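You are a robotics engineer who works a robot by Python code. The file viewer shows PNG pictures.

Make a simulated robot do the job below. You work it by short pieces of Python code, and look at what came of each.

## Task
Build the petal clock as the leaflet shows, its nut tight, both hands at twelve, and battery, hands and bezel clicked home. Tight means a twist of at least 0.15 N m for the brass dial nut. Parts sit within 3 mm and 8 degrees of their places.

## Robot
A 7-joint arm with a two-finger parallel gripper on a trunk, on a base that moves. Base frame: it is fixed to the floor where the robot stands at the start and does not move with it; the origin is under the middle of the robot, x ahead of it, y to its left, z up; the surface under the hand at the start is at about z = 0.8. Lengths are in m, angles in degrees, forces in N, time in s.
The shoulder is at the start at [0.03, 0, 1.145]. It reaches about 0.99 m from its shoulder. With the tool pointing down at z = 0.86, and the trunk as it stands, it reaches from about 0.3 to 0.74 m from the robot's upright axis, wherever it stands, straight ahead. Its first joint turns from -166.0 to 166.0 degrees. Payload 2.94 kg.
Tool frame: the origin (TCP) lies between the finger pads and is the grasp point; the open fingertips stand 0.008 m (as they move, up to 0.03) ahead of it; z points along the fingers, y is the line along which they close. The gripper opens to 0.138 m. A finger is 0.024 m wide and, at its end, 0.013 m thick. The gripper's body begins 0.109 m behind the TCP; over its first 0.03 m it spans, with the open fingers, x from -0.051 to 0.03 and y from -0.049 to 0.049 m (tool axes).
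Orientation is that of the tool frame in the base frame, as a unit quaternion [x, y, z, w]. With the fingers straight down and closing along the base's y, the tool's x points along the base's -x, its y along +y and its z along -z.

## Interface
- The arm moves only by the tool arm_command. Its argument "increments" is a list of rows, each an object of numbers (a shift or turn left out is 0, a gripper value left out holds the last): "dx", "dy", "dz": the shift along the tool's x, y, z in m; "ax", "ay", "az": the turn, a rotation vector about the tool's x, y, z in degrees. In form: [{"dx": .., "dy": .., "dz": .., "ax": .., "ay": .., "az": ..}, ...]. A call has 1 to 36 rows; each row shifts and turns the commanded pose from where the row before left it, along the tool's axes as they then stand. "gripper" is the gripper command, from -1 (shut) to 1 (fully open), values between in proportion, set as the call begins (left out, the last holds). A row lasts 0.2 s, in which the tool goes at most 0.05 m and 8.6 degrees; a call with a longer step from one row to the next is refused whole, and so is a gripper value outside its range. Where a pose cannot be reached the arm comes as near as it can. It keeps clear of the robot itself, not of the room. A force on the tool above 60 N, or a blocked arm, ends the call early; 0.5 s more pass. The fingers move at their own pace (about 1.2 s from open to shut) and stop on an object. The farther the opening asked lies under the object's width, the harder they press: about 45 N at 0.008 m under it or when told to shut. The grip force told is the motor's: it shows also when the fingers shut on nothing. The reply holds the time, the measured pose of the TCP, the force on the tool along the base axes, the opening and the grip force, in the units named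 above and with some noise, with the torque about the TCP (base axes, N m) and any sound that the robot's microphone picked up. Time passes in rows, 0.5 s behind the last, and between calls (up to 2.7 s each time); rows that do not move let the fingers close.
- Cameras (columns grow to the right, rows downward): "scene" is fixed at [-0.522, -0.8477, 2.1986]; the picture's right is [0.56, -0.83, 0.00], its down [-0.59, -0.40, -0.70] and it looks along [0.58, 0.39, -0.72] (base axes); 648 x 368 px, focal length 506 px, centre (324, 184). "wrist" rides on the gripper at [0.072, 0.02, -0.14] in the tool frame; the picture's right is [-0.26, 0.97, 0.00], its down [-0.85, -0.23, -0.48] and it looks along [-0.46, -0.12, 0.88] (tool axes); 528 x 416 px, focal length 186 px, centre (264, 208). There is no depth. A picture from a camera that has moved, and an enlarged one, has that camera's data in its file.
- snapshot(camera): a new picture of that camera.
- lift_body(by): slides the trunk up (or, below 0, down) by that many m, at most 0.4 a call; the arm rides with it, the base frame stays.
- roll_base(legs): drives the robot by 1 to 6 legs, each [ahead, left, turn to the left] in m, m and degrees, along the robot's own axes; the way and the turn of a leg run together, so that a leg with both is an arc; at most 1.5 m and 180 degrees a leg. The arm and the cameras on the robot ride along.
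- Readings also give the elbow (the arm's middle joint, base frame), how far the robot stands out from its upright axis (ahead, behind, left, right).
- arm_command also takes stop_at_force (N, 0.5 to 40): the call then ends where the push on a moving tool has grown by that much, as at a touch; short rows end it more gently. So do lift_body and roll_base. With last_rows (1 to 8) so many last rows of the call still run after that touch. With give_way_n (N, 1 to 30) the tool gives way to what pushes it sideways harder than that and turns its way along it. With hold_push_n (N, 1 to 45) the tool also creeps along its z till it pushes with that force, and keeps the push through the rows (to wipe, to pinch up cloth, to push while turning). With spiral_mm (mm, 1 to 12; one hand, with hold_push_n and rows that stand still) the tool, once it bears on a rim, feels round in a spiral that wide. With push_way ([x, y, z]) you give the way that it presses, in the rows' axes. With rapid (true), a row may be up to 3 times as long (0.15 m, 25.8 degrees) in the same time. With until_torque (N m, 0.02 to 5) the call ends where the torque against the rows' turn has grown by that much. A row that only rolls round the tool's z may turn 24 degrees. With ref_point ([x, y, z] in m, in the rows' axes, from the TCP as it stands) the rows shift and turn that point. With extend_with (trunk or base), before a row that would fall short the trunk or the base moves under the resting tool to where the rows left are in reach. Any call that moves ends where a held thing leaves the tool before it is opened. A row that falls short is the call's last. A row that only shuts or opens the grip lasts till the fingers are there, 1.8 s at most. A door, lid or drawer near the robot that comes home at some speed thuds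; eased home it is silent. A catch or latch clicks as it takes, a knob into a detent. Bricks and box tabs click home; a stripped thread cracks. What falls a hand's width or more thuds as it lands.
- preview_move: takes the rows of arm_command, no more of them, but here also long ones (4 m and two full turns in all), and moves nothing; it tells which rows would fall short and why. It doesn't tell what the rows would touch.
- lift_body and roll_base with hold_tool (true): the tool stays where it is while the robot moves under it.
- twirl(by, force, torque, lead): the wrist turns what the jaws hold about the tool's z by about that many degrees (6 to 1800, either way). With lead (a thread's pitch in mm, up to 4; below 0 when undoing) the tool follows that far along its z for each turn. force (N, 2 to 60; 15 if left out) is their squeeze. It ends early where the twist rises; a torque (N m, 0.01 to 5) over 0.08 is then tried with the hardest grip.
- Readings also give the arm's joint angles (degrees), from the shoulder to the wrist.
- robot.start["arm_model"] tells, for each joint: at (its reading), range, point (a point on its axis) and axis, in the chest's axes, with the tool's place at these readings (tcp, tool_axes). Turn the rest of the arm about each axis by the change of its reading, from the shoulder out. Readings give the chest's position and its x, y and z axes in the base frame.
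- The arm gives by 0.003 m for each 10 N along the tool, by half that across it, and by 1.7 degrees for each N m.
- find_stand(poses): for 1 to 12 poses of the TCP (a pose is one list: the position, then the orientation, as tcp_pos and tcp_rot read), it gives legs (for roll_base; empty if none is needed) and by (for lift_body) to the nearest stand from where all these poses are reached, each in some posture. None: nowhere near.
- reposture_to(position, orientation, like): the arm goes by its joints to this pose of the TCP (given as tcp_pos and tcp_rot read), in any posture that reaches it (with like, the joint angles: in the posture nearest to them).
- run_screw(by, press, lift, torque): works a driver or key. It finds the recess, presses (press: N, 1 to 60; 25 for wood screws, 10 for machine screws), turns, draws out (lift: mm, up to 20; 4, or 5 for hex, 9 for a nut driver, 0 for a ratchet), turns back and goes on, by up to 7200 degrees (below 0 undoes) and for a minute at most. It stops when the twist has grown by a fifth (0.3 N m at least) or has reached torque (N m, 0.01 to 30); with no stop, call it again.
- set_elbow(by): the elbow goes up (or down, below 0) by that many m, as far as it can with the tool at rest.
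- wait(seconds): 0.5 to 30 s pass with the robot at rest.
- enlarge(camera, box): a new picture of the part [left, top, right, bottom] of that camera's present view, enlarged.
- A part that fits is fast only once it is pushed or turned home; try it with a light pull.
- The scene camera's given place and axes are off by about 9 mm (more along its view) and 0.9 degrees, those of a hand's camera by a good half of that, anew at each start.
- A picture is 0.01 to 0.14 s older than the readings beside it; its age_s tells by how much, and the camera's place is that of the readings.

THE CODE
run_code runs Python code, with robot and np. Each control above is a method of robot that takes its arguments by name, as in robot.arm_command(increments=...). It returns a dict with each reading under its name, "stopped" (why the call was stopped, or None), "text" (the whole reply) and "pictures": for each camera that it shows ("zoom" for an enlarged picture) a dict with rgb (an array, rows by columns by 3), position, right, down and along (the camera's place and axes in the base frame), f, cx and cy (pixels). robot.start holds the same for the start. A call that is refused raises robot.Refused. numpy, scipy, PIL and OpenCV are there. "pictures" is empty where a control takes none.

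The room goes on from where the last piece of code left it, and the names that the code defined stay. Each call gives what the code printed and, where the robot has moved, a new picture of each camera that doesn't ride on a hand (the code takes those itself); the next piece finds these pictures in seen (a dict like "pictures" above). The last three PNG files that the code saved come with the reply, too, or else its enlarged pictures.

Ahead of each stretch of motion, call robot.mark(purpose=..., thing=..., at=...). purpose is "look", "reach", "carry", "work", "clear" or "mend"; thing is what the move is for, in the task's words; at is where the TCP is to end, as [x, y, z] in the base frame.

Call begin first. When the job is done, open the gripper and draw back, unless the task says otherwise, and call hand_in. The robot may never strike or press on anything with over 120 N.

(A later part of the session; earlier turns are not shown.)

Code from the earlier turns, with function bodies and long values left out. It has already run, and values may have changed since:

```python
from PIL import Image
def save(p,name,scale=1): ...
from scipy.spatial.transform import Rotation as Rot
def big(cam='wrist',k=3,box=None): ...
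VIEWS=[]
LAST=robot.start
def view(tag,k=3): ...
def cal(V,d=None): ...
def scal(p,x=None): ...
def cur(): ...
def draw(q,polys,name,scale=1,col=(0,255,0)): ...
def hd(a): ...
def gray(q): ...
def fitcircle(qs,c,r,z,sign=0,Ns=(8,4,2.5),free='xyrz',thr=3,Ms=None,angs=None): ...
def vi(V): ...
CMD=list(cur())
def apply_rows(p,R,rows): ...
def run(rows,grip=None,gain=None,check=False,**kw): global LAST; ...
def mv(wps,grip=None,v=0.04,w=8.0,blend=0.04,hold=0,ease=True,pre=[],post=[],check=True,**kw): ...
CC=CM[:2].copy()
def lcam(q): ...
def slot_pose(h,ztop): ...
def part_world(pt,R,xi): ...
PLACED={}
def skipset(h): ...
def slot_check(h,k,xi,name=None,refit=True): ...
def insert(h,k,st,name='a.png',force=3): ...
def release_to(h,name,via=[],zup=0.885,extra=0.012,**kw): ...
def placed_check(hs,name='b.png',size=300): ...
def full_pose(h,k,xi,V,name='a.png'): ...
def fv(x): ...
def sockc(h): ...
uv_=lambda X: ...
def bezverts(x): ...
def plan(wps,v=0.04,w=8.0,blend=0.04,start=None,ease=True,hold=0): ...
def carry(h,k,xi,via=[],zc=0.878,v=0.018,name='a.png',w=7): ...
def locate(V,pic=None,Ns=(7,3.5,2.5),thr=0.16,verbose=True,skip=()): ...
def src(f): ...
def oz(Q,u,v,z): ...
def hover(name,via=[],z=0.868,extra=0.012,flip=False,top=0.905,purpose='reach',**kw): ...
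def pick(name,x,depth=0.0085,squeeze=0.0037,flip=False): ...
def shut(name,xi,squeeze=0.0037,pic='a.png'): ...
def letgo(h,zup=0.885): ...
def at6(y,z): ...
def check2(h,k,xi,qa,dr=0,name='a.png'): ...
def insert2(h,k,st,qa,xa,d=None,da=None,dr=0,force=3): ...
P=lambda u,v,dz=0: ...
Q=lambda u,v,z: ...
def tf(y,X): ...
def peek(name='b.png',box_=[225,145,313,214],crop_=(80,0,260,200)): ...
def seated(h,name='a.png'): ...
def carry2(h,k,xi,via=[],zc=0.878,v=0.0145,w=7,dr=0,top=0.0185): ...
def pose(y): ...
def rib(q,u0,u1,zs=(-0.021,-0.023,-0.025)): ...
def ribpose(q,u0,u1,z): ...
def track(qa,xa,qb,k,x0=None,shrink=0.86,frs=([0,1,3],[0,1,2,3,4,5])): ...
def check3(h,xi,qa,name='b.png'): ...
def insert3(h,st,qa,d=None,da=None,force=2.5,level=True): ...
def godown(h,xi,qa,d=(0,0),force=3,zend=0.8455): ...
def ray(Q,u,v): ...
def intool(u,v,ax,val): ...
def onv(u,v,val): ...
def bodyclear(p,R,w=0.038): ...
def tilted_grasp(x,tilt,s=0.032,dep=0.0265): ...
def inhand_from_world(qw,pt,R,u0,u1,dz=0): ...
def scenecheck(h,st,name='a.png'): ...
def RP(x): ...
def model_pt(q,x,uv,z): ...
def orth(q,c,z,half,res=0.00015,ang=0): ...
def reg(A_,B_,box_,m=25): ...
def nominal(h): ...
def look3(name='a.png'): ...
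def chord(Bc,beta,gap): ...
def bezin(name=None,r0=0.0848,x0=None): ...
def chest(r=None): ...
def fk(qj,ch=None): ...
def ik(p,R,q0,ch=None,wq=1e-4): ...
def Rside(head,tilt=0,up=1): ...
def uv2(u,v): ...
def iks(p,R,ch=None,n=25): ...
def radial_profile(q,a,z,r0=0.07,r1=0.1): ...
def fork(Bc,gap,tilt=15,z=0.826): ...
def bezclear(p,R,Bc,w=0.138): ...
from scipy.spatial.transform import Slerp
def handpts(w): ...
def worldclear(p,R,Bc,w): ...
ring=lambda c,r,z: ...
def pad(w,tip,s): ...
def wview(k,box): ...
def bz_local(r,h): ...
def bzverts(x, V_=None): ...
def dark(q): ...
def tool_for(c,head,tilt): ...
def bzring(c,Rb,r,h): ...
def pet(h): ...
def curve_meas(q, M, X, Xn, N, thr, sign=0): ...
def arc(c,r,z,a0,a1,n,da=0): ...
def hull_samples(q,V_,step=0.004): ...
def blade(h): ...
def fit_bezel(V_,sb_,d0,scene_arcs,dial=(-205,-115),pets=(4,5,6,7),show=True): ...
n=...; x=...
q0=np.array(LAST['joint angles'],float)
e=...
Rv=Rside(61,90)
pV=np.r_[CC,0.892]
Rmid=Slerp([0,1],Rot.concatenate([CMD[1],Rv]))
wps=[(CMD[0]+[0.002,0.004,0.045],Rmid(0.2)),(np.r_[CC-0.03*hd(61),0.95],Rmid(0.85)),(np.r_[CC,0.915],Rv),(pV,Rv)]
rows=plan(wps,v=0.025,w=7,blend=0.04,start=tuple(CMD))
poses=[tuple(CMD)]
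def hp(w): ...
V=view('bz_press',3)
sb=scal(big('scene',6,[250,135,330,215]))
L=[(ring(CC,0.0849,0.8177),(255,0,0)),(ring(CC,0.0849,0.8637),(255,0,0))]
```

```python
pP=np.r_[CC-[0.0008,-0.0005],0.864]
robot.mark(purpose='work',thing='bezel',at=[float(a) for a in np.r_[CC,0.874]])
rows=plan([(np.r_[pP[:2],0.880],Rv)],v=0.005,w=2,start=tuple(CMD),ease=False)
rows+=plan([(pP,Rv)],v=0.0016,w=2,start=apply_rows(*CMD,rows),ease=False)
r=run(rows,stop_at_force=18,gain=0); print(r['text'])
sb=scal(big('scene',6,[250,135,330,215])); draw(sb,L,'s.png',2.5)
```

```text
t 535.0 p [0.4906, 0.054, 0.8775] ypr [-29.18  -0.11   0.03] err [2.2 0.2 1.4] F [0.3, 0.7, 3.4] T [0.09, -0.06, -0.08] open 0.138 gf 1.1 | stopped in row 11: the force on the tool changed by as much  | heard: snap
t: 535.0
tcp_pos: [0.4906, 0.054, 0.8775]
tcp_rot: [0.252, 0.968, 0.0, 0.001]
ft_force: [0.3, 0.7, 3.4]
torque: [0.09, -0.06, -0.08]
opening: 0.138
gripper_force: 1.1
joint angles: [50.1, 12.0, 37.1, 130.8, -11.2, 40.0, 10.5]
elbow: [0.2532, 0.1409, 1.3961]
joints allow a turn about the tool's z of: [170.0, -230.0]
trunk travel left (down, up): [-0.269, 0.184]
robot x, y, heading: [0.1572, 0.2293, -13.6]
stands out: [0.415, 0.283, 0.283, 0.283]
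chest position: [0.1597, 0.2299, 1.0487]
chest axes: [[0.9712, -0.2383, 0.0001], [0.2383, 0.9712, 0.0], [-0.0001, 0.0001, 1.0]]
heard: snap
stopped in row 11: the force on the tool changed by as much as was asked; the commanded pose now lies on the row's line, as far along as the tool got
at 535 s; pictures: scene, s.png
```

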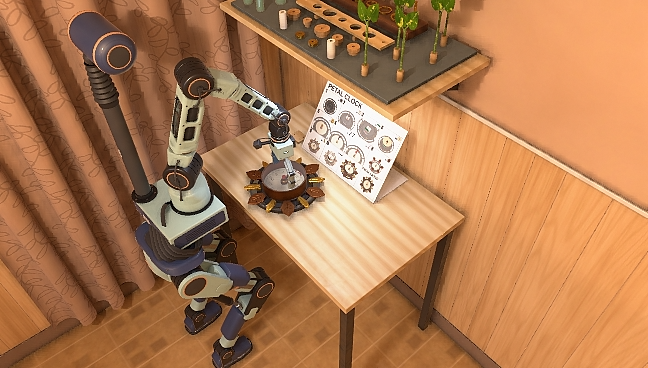

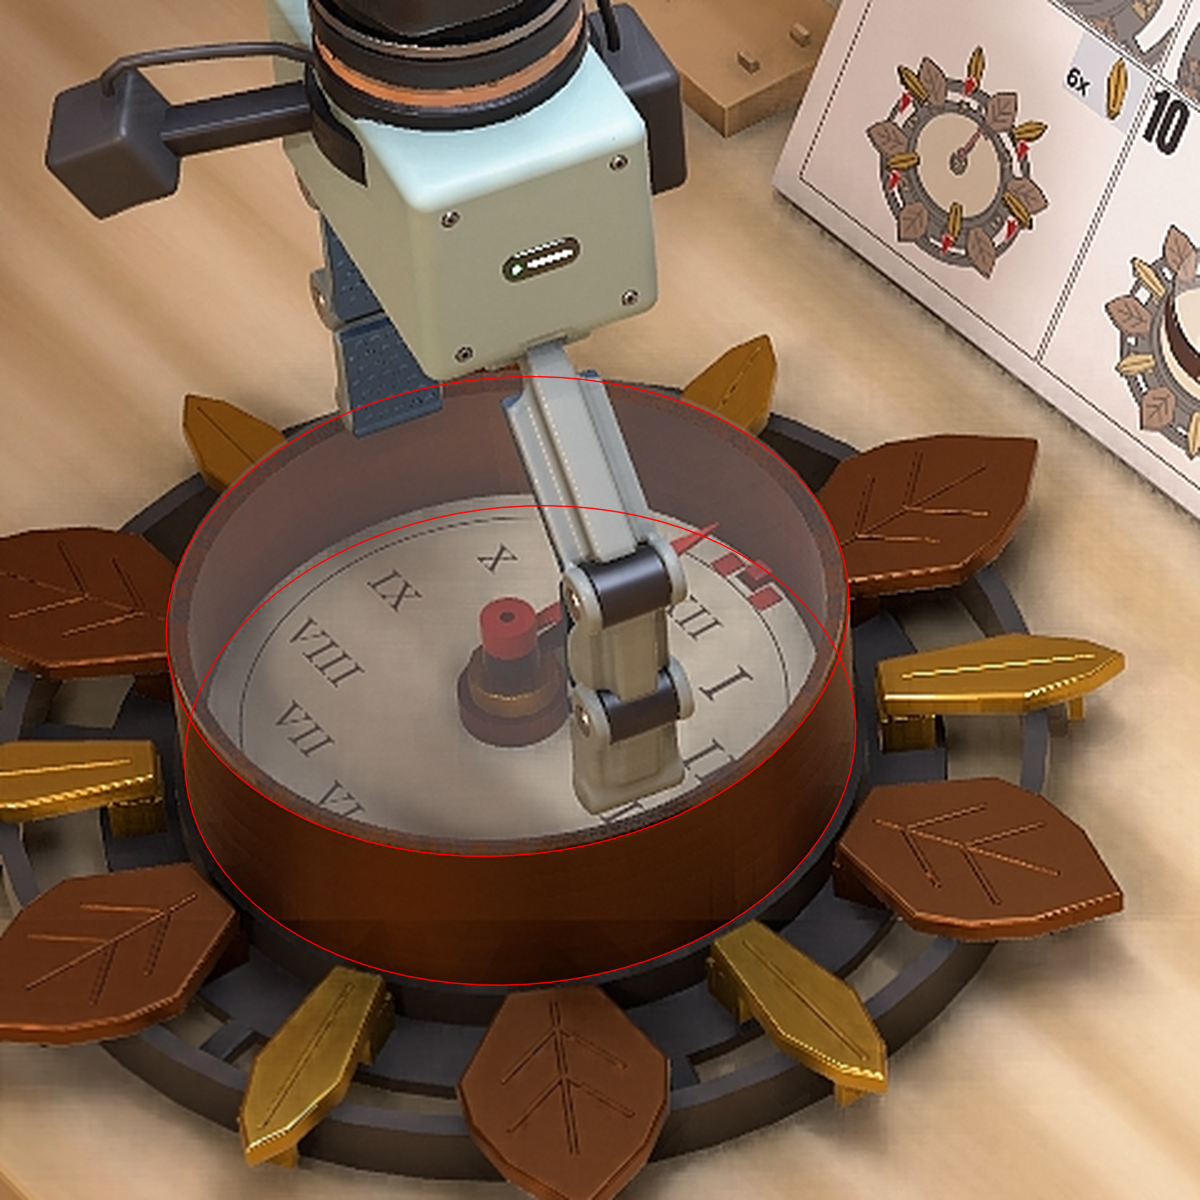

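```python
CMD[:]=list(cur())
SB0=sb
po=CC+0.070*hd(-29)
robot.mark(purpose='reach',thing='bezel',at=[float(a) for a in np.r_[po,0.8625]])
r=mv([(np.r_[CC+0.003*hd(-29),0.888],Rv),(np.r_[po,0.888],Rv),(np.r_[po,0.8625],Rv)],v=0.016,w=3,blend=0.008)
V=view('bz_pull',3); sb=scal(big('scene',6,[250,135,330,215]))
draw(cal(V),L,'w.png',0.8); draw(sb,L,'s.png',2)
```

```text
t 536.9 p [0.5492, 0.0199, 0.8609] ypr [-29.32   0.03   0.11] err [-1.2  0.5 -1.6] F [0.1, -0.1, 0.0] T [0.0, 0.02, 0.0] open 0.138 gf 0.0 |  |
at 537 s; pictures: scene, w.png, s.png
```

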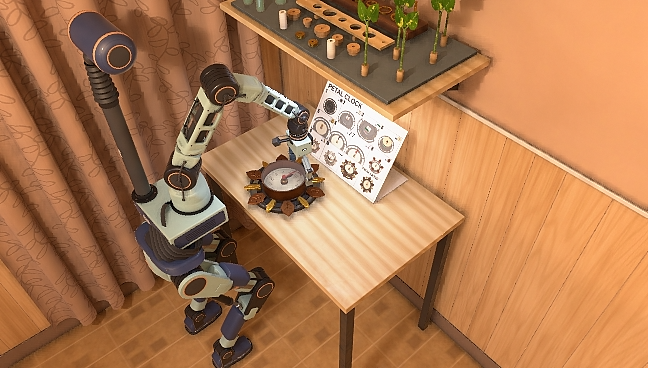

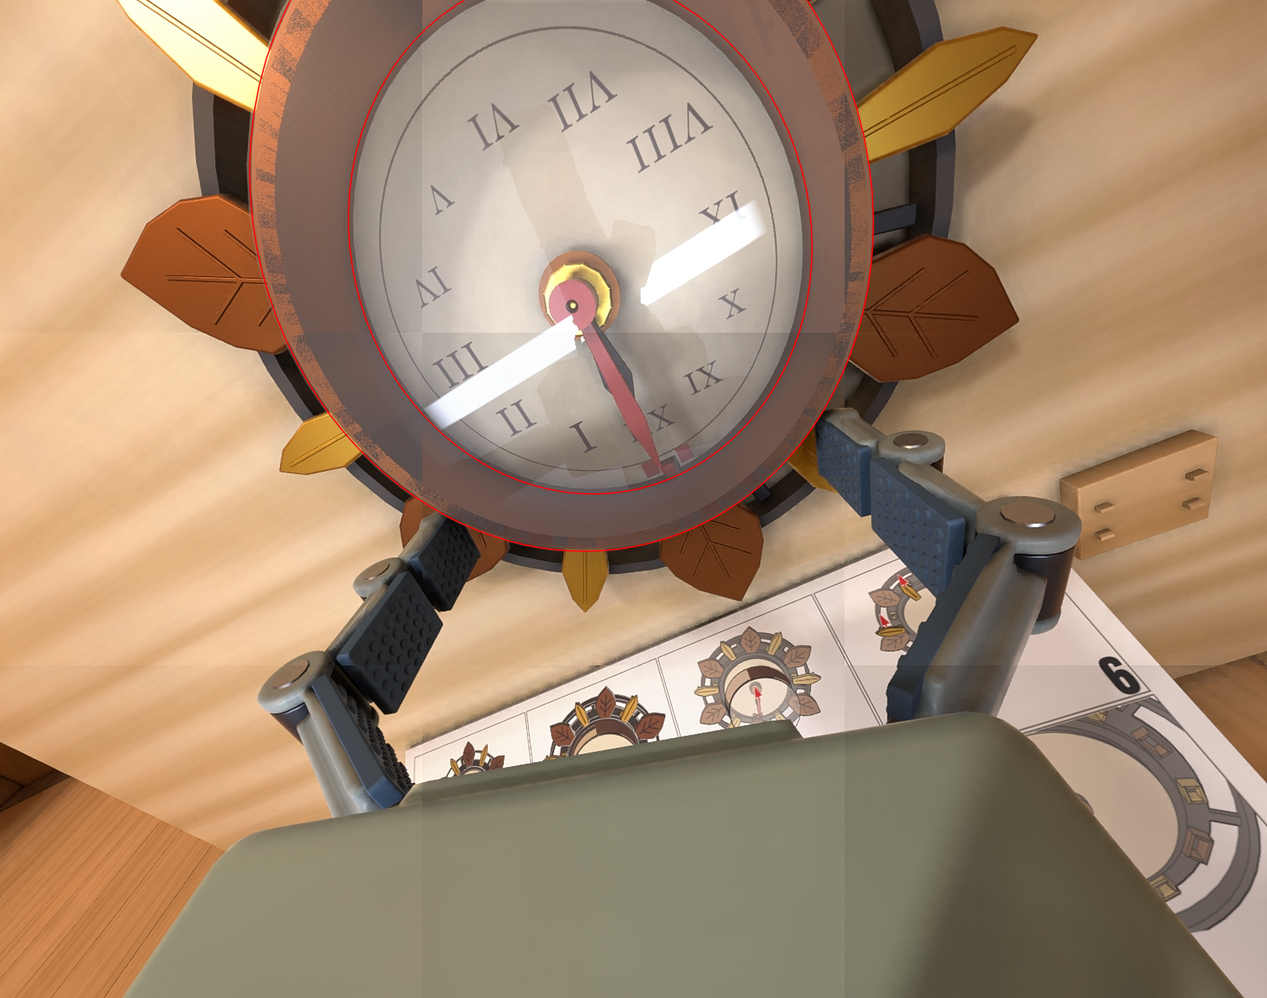

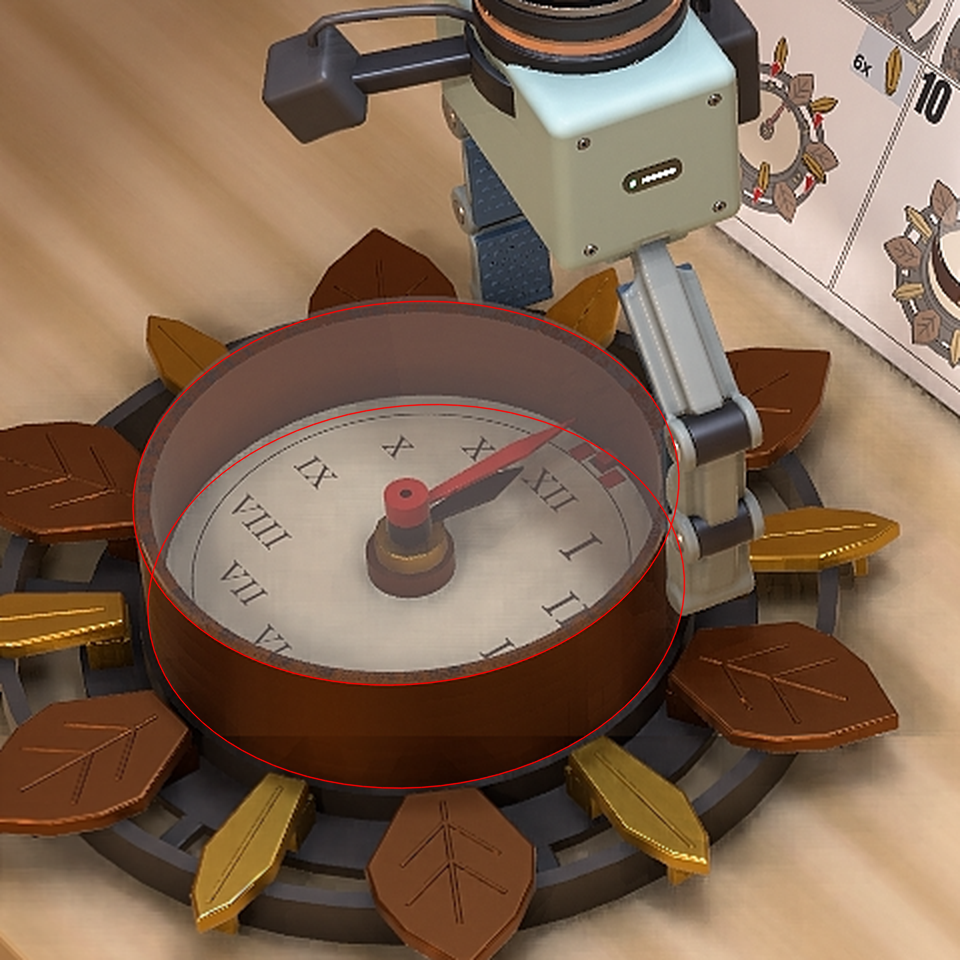

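```python
robot.mark(purpose='work',thing='bezel',at=[float(a) for a in np.r_[CC+0.0625*hd(-29),0.866]])
SB1=sb
rows=[dict(dx=0.0015)]*2+[dict(dx=0.0007)]*10+[dict(dx=0.0004,dz=-0.001),dict(dx=0.0001,dz=-0.0015),dict(dz=-0.0015),dict(dx=0.0),dict(dx=0.0)]
r=robot.arm_command(increments=rows,stop_at_force=2.5,last_rows=5); print(r['text']); LAST=r; CMD[:]=list(cur())
sb=scal(big('scene',6,[250,135,330,215])); draw(sb,L,'s.png',2)
d=np.abs(gray(sb)-gray(SB1)); Image.fromarray(np.clip(d*4,0,255).astype('uint8')).resize((960,960)).save('d.png')
```

```text
t: 540.9
tcp_pos: [0.5408, 0.0235, 0.8622]
tcp_rot: [0.254, 0.967, 0.001, 0.001]
ft_force: [3.7, -1.5, -2.4]
mean force: [3.14, -0.8, -2.58]
torque: [-0.07, -0.03, -0.02]
opening: 0.138
gripper_force: 0.5
joint angles: [44.1, 21.9, 32.7, 120.5, -17.4, 41.9, 15.4]
elbow: [0.2891, 0.0965, 1.3702]
joints allow a turn about the tool's z of: [230.0, -230.0]
a touch in row 13; it went on from row 14
trunk travel left (down, up): [-0.269, 0.185]
robot x, y, heading: [0.1572, 0.2292, -13.6]
stands out: [0.472, 0.283, 0.283, 0.283]
chest position: [0.1601, 0.2297, 1.0489]
chest axes: [[0.9712, -0.2384, -0.0005], [0.2384, 0.9712, 0.0], [0.0005, -0.0002, 1.0]]
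at 541 s; pictures: scene, s.png, d.png
```

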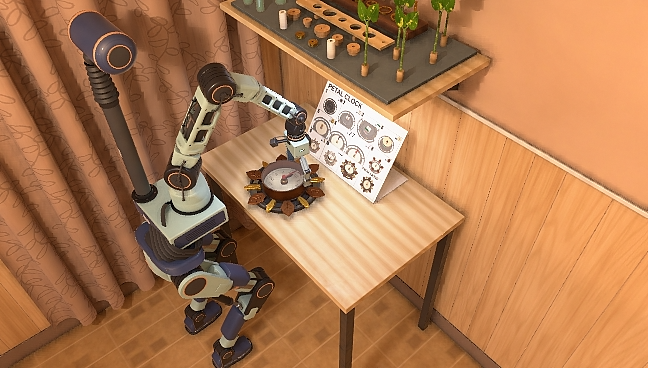

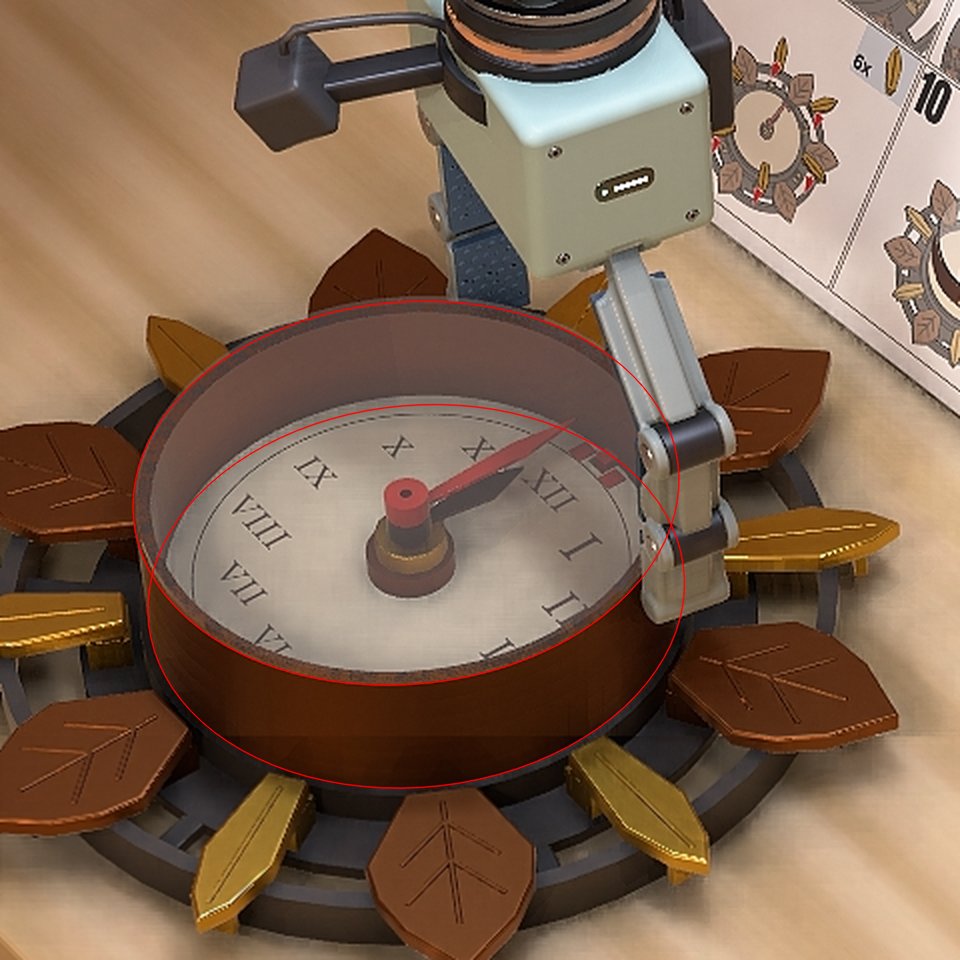

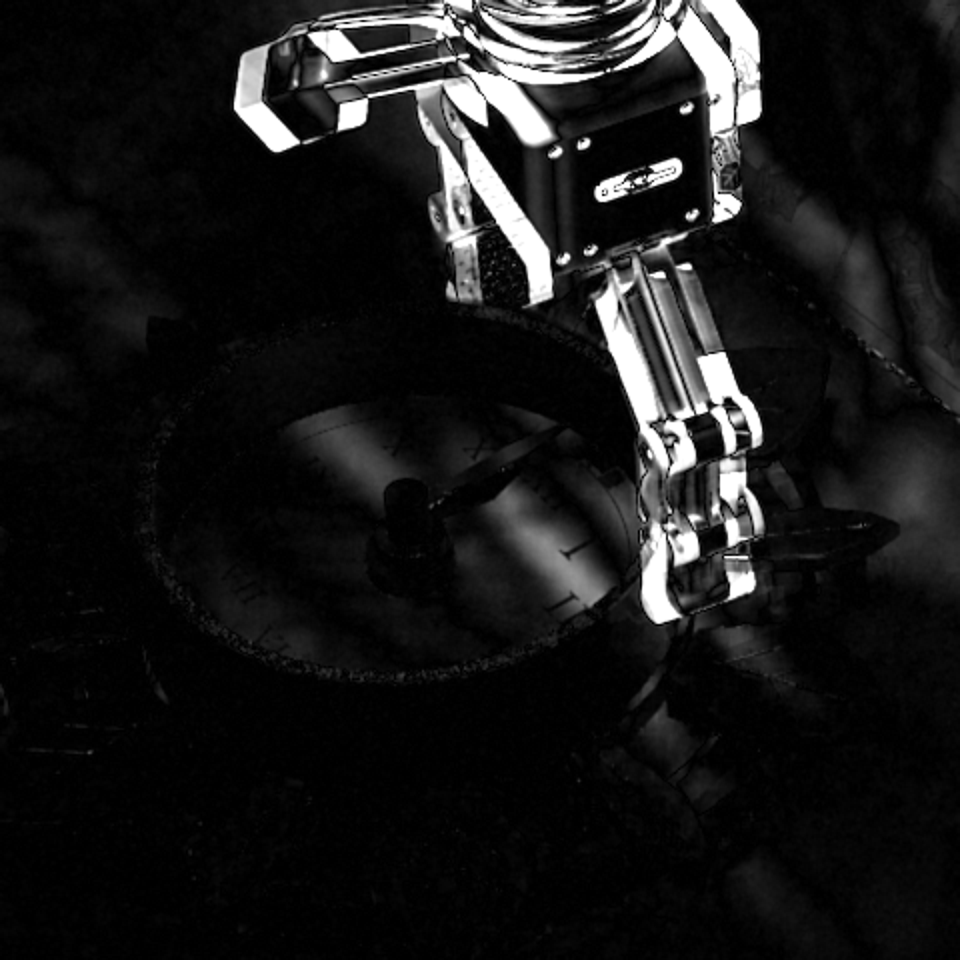

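```python
pe=np.array([0.505,0.075,0.975])
robot.mark(purpose='clear',thing='bezel',at=[float(a) for a in pe])
o=np.r_[hd(-29),0]
r=mv([(CMD[0]+0.007*o+[0,0,0.002],Rv),(CMD[0]+0.006*o+[0,0,0.04],Rv),(pe,Rv)],v=0.02,w=3,blend=0.01)
V=view('final',3); sb=scal(big('scene',6,[232,135,340,225]))
PL=[pet(h) for h in PLACED]
draw(cal(V),L+PL,'w.png',1); draw(sb,L+PL,'s.png',2); save(robot.snapshot(camera='scene')['pictures']['scene'],'sc.png',2)
```

```text
t 543.2 p [0.5044, 0.0735, 0.9779] ypr [-28.71  -0.25  -0.05] err [-0.6 -1.5  2.9] F [0.6, -0.4, 0.0] T [-0.01, 0.02, 0.0] open 0.138 gf 0.1 |  | heard: pop
at 543 s; pictures: scene, w.png, s.png, sc.png
```

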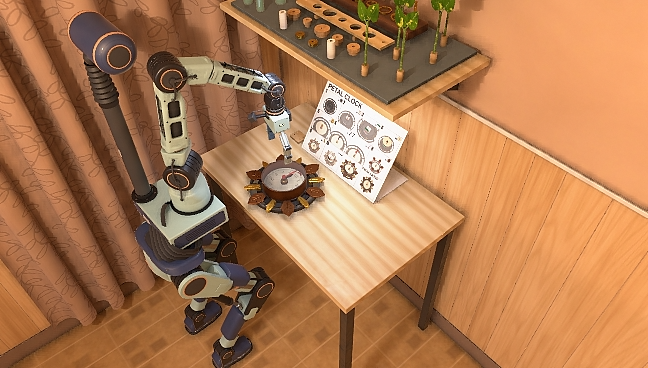

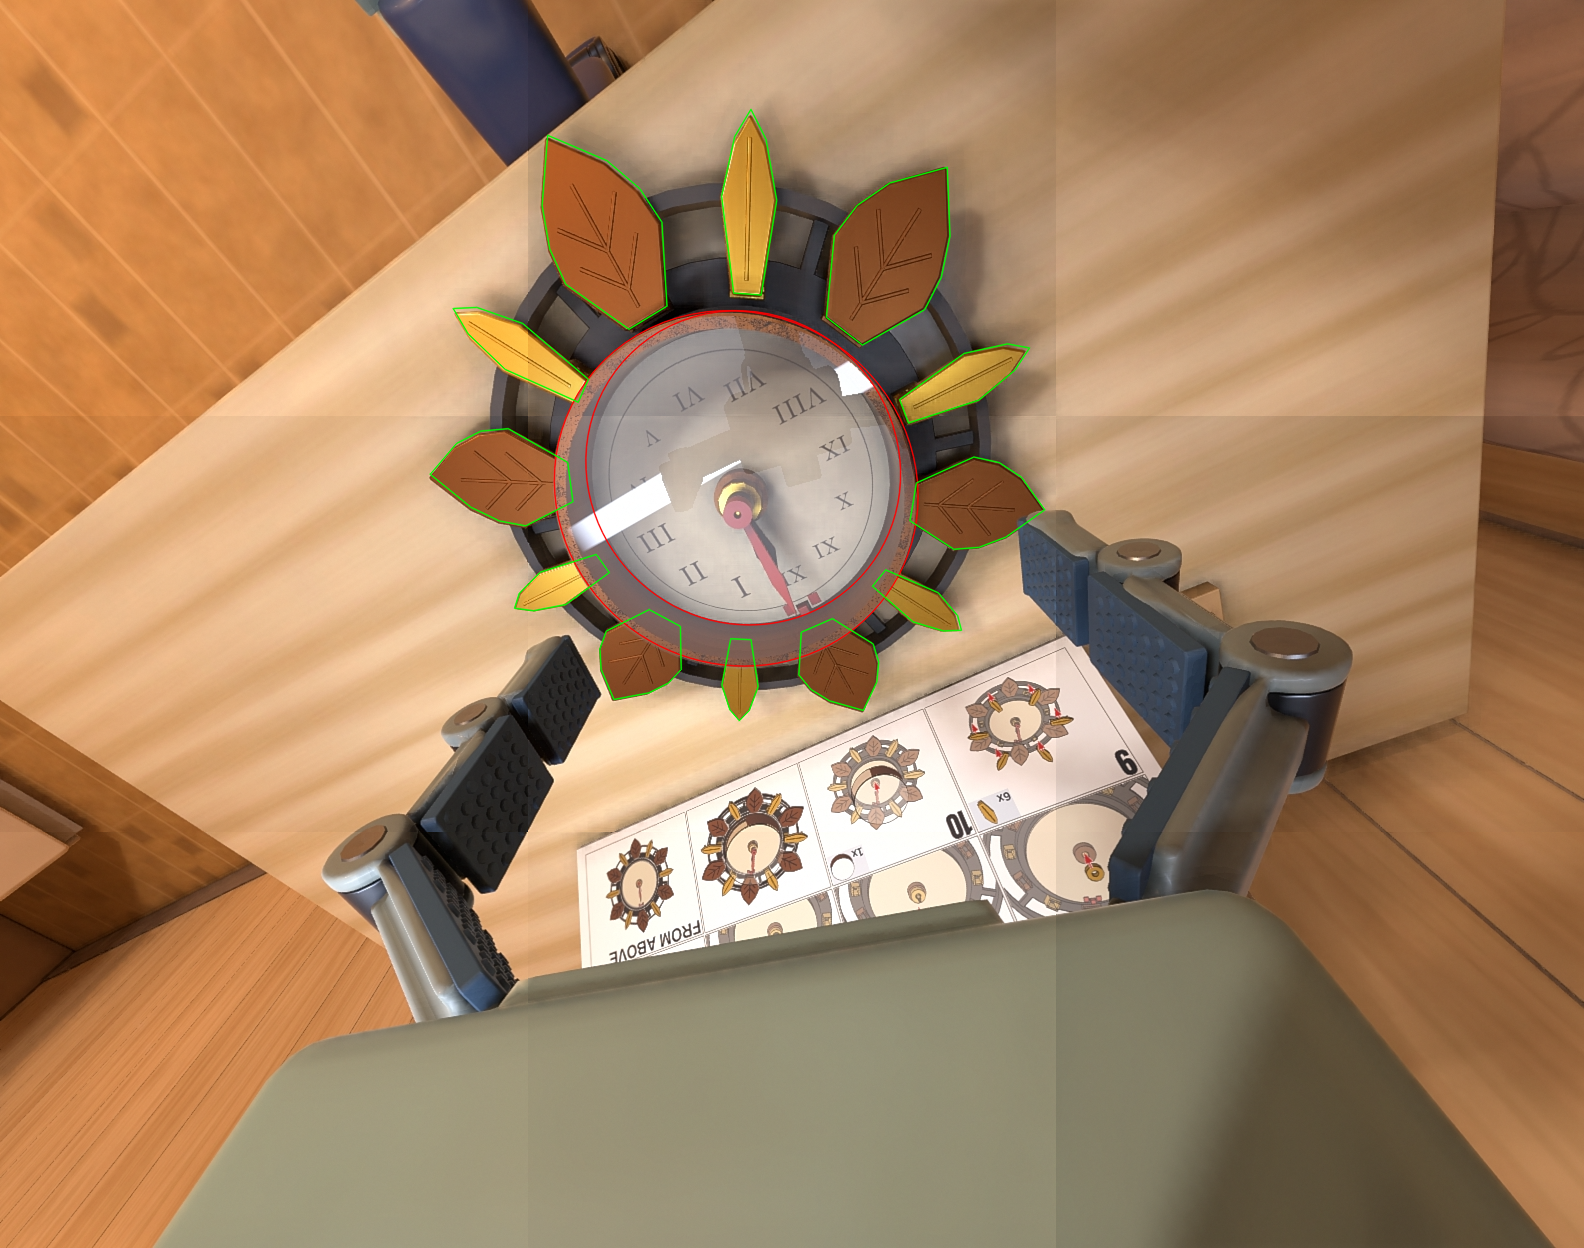

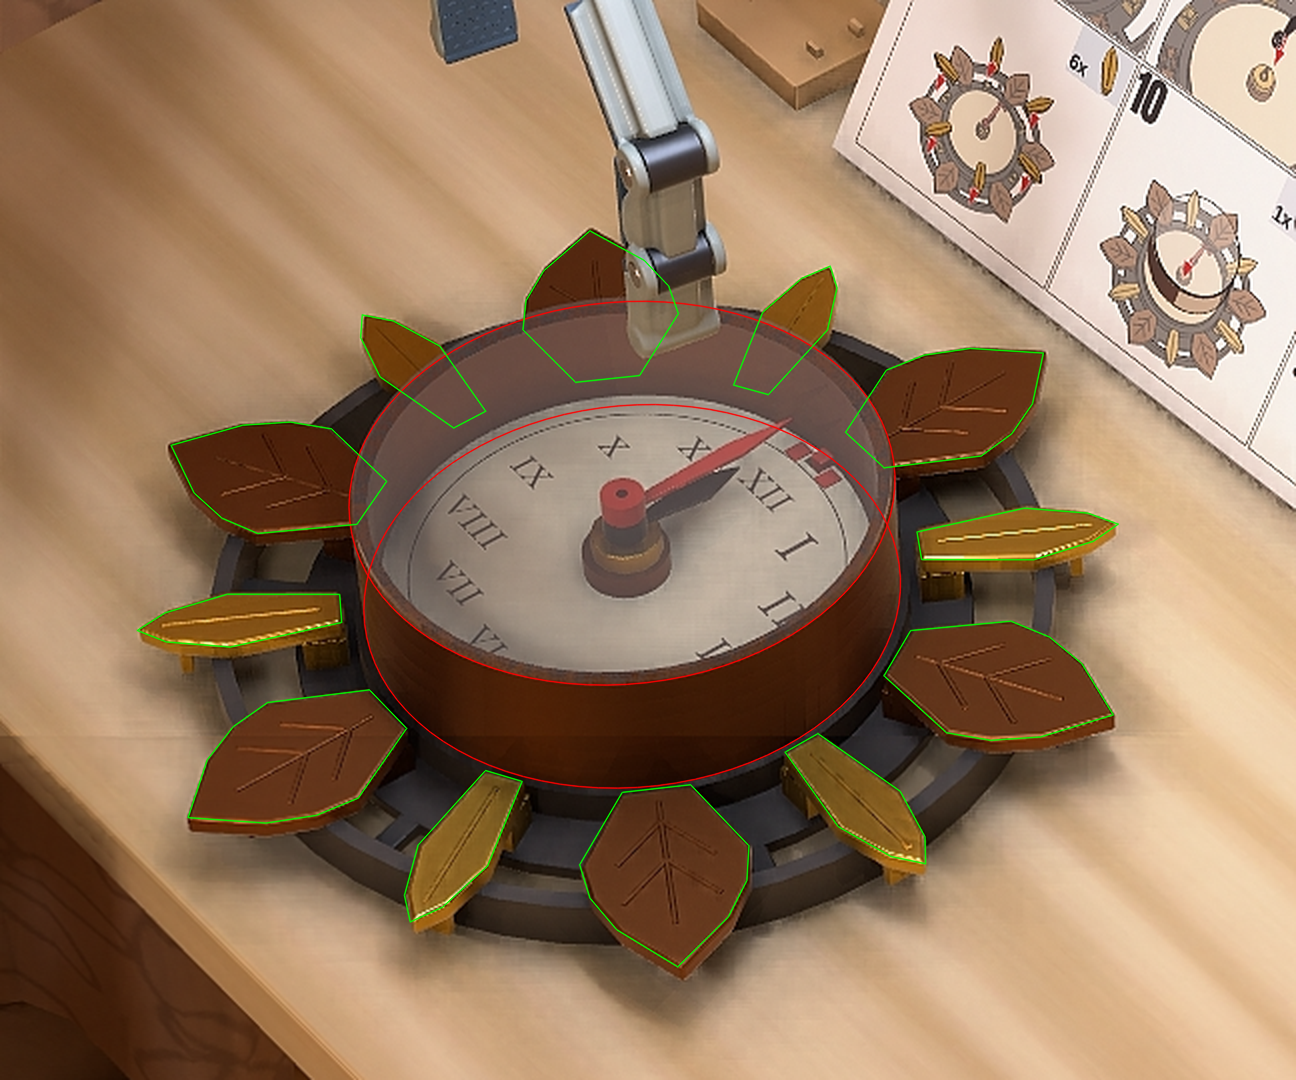

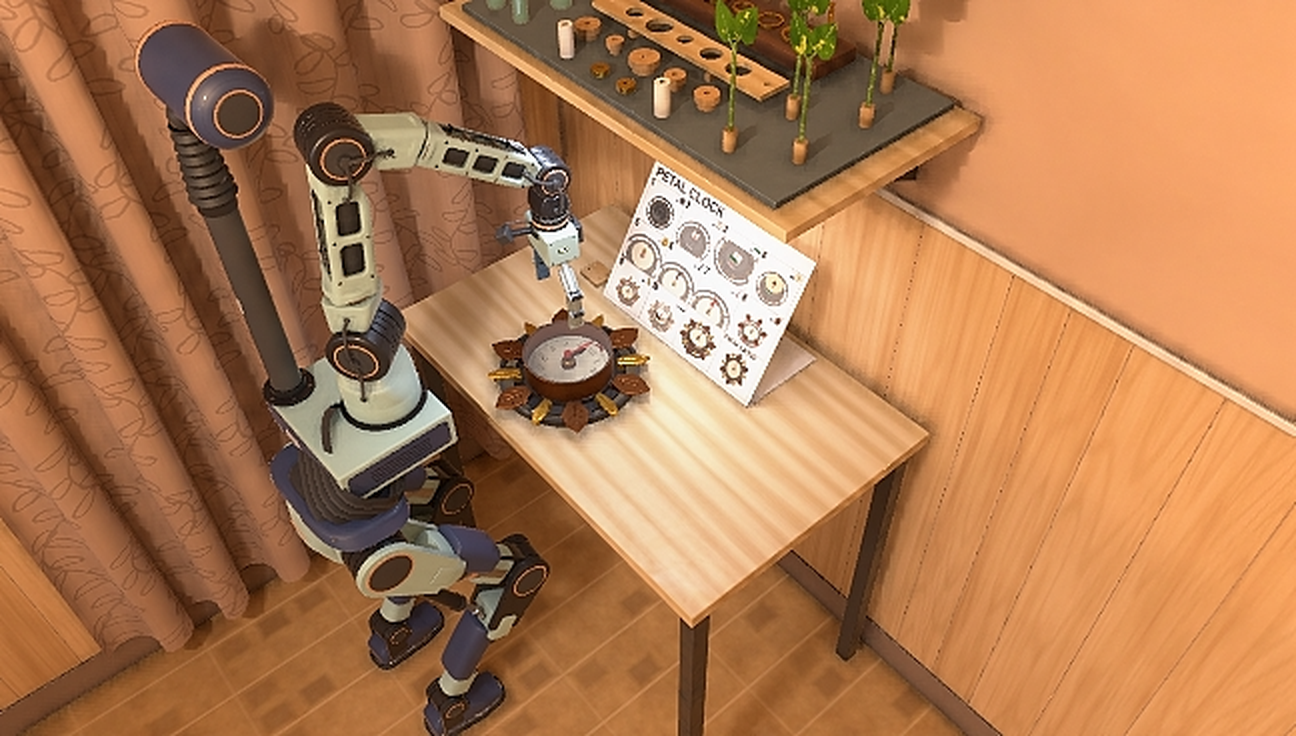

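```python
print(LAST['text'])
print([(v['tag'],v['rd']['t'],v['rd'].get('heard')) for v in VIEWS if 'rd' in v and v['rd'].get('heard')])
sbn=scal(big('scene',6,[250,135,330,215]))
def acc(n,box=[250,135,330,215]):
    qs=[scal(big('scene',6,box)) for _ in range(n)]; q=dict(qs[0]); q['rgb']=np.mean([a['rgb'] for a in qs],0).astype('uint8'); return q
d=np.abs(gray(sbn)-gray(SB1)); Image.fromarray(np.clip(d*5,0,255).astype('uint8')).resize((1200,1200),Image.LANCZOS).save('d.png')
for nm,q in (('snapped',SB0),('before pull',SB1),('now',sbn)):
    print(nm, fitcircle([q],CC,0.0849,0.8177,free='xy',Ns=(3,2),angs=np.arange(-200,-95,2),thr=2), fitcircle([q],CC,0.0849,0.8637,free='xy',Ns=(2,2),angs=np.arange(-200,-110,2),thr=2))
save(sbn,'s.png',2.5)
```

```text
t: 543.2
tcp_pos: [0.5044, 0.0735, 0.9779]
tcp_rot: [0.248, 0.969, -0.001, 0.002]
ft_force: [0.6, -0.4, 0.0]
torque: [-0.01, 0.02, 0.0]
opening: 0.138
gripper_force: 0.1
joint angles: [48.9, -0.3, 37.2, 122.7, 0.3, 57.3, 3.1]
elbow: [0.2186, 0.2108, 1.4105]
joints allow a turn about the tool's z of: [160.0, -170.0]
trunk travel left (down, up): [-0.269, 0.185]
robot x, y, heading: [0.1571, 0.2292, -13.6]
stands out: [0.423, 0.283, 0.283, 0.283]
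chest position: [0.1597, 0.2298, 1.0489]
chest axes: [[0.9712, -0.2384, 0.0], [0.2384, 0.9712, 0.0], [0.0, 0.0, 1.0]]
heard: pop
[('battery pressed', 40.2, 'snap'), ('hour down', 207.8, 'snap'), ('minute down', 224.8, 'snap'), ('leaf dropped 2', 306.9, 'thud'), ('final', 543.2, 'pop')]
snapped (array([0.4891, 0.0534, 0.0849, 0.8177]), [42], 0.059) (array([0.4894, 0.0545, 0.0849, 0.8637]), [45], 0.155)
before pull (array([0.4891, 0.0534, 0.0849, 0.8177]), [41], 0.087) (array([0.4892, 0.0533, 0.0849, 0.8637]), [45], 0.059)
now (array([0.489 , 0.0533, 0.0849, 0.8177]), [41], 0.065) (array([0.4893, 0.0534, 0.0849, 0.8637]), [45], 0.192)
at 543 s; pictures: d.png, s.png
```

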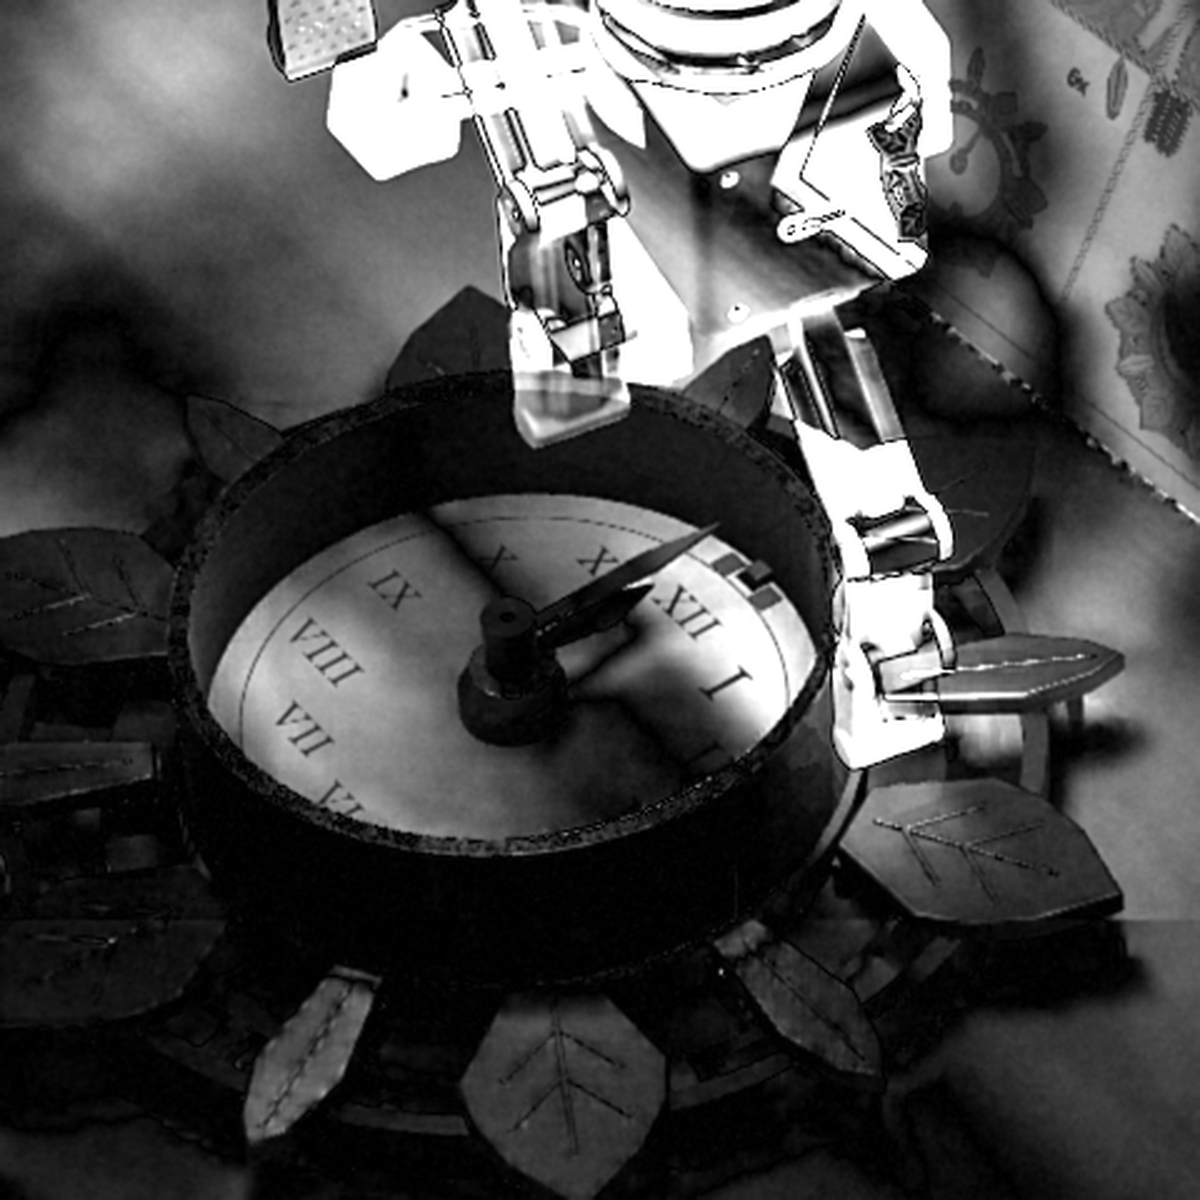

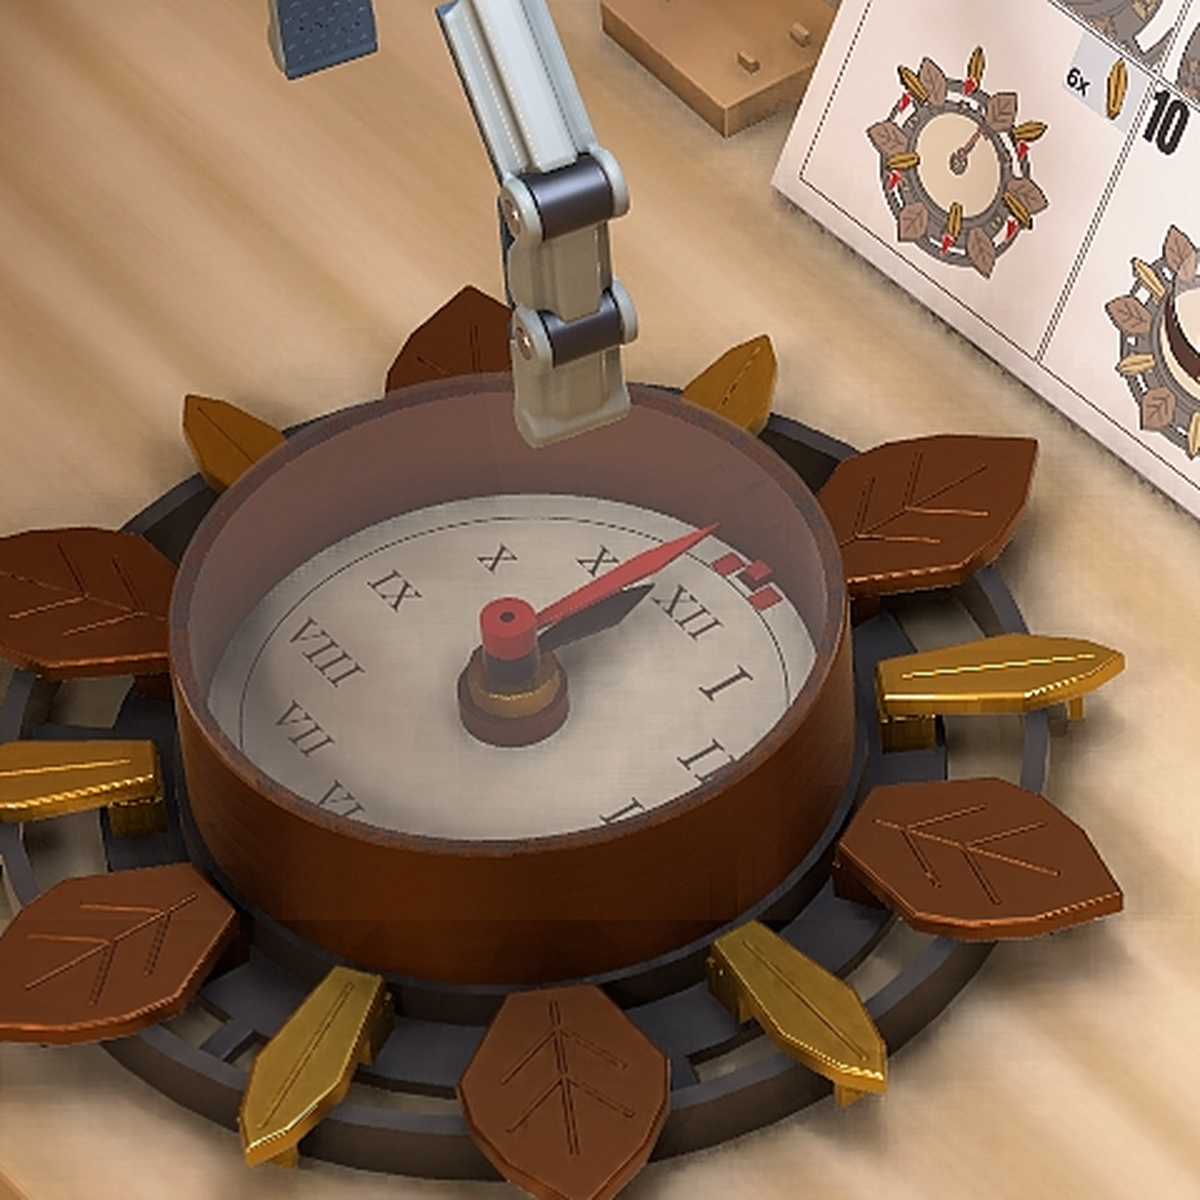

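```python
robot.mark(purpose='mend',thing='bezel',at=[float(a) for a in np.r_[CC,0.877]])
c2=CC-[0.0008,-0.0005]
r=mv([(np.r_[c2,0.905],Rv),(np.r_[c2,0.885],Rv)],v=0.025,w=3,blend=0.015)
rows=plan([(np.r_[c2,0.866],Rv)],v=0.0016,w=2,start=tuple(CMD),ease=False)
r=run(rows,stop_at_force=18,gain=0); print(r['text'])
sb=scal(big('scene',6,[250,135,330,215])); draw(sb,L,'s.png',2)
```

```text
t 544.9 p [0.4863, 0.0534, 0.8851] ypr [-28.6   -0.08   0.14] err [-2.1 -0.4  0.1] F [1.3, 0.1, 1.7] T [0.01, 0.02, 0.0] open 0.138 gf 0.0 |  | 
t 547.6 p [0.4894, 0.0533, 0.8774] ypr [-28.6   -0.14  -0.08] err [ 1.  -0.5  1.1] F [0.2, -0.4, 2.8] T [-0.04, 0.01, 0.05] open 0.138 gf 0.9 | stopped in row 11: the force on the tool changed by as much  | heard: snap
t: 547.6
tcp_pos: [0.4894, 0.0533, 0.8774]
tcp_rot: [0.247, 0.969, -0.001, 0.001]
ft_force: [0.2, -0.4, 2.8]
torque: [-0.04, 0.01, 0.05]
opening: 0.138
gripper_force: 0.9
joint angles: [46.6, 11.4, 33.1, 130.9, -9.7, 39.9, 8.4]
elbow: [0.252, 0.1472, 1.3967]
joints allow a turn about the tool's z of: [170.0, -230.0]
trunk travel left (down, up): [-0.269, 0.184]
robot x, y, heading: [0.1572, 0.2292, -13.6]
stands out: [0.414, 0.283, 0.283, 0.283]
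chest position: [0.1598, 0.2298, 1.0487]
chest axes: [[0.9712, -0.2384, 0.0], [0.2384, 0.9712, 0.0], [0.0, 0.0, 1.0]]
heard: snap
stopped in row 11: the force on the tool changed by as much as was asked; the commanded pose now lies on the row's line, as far along as the tool got
at 548 s; pictures: scene, s.png
```

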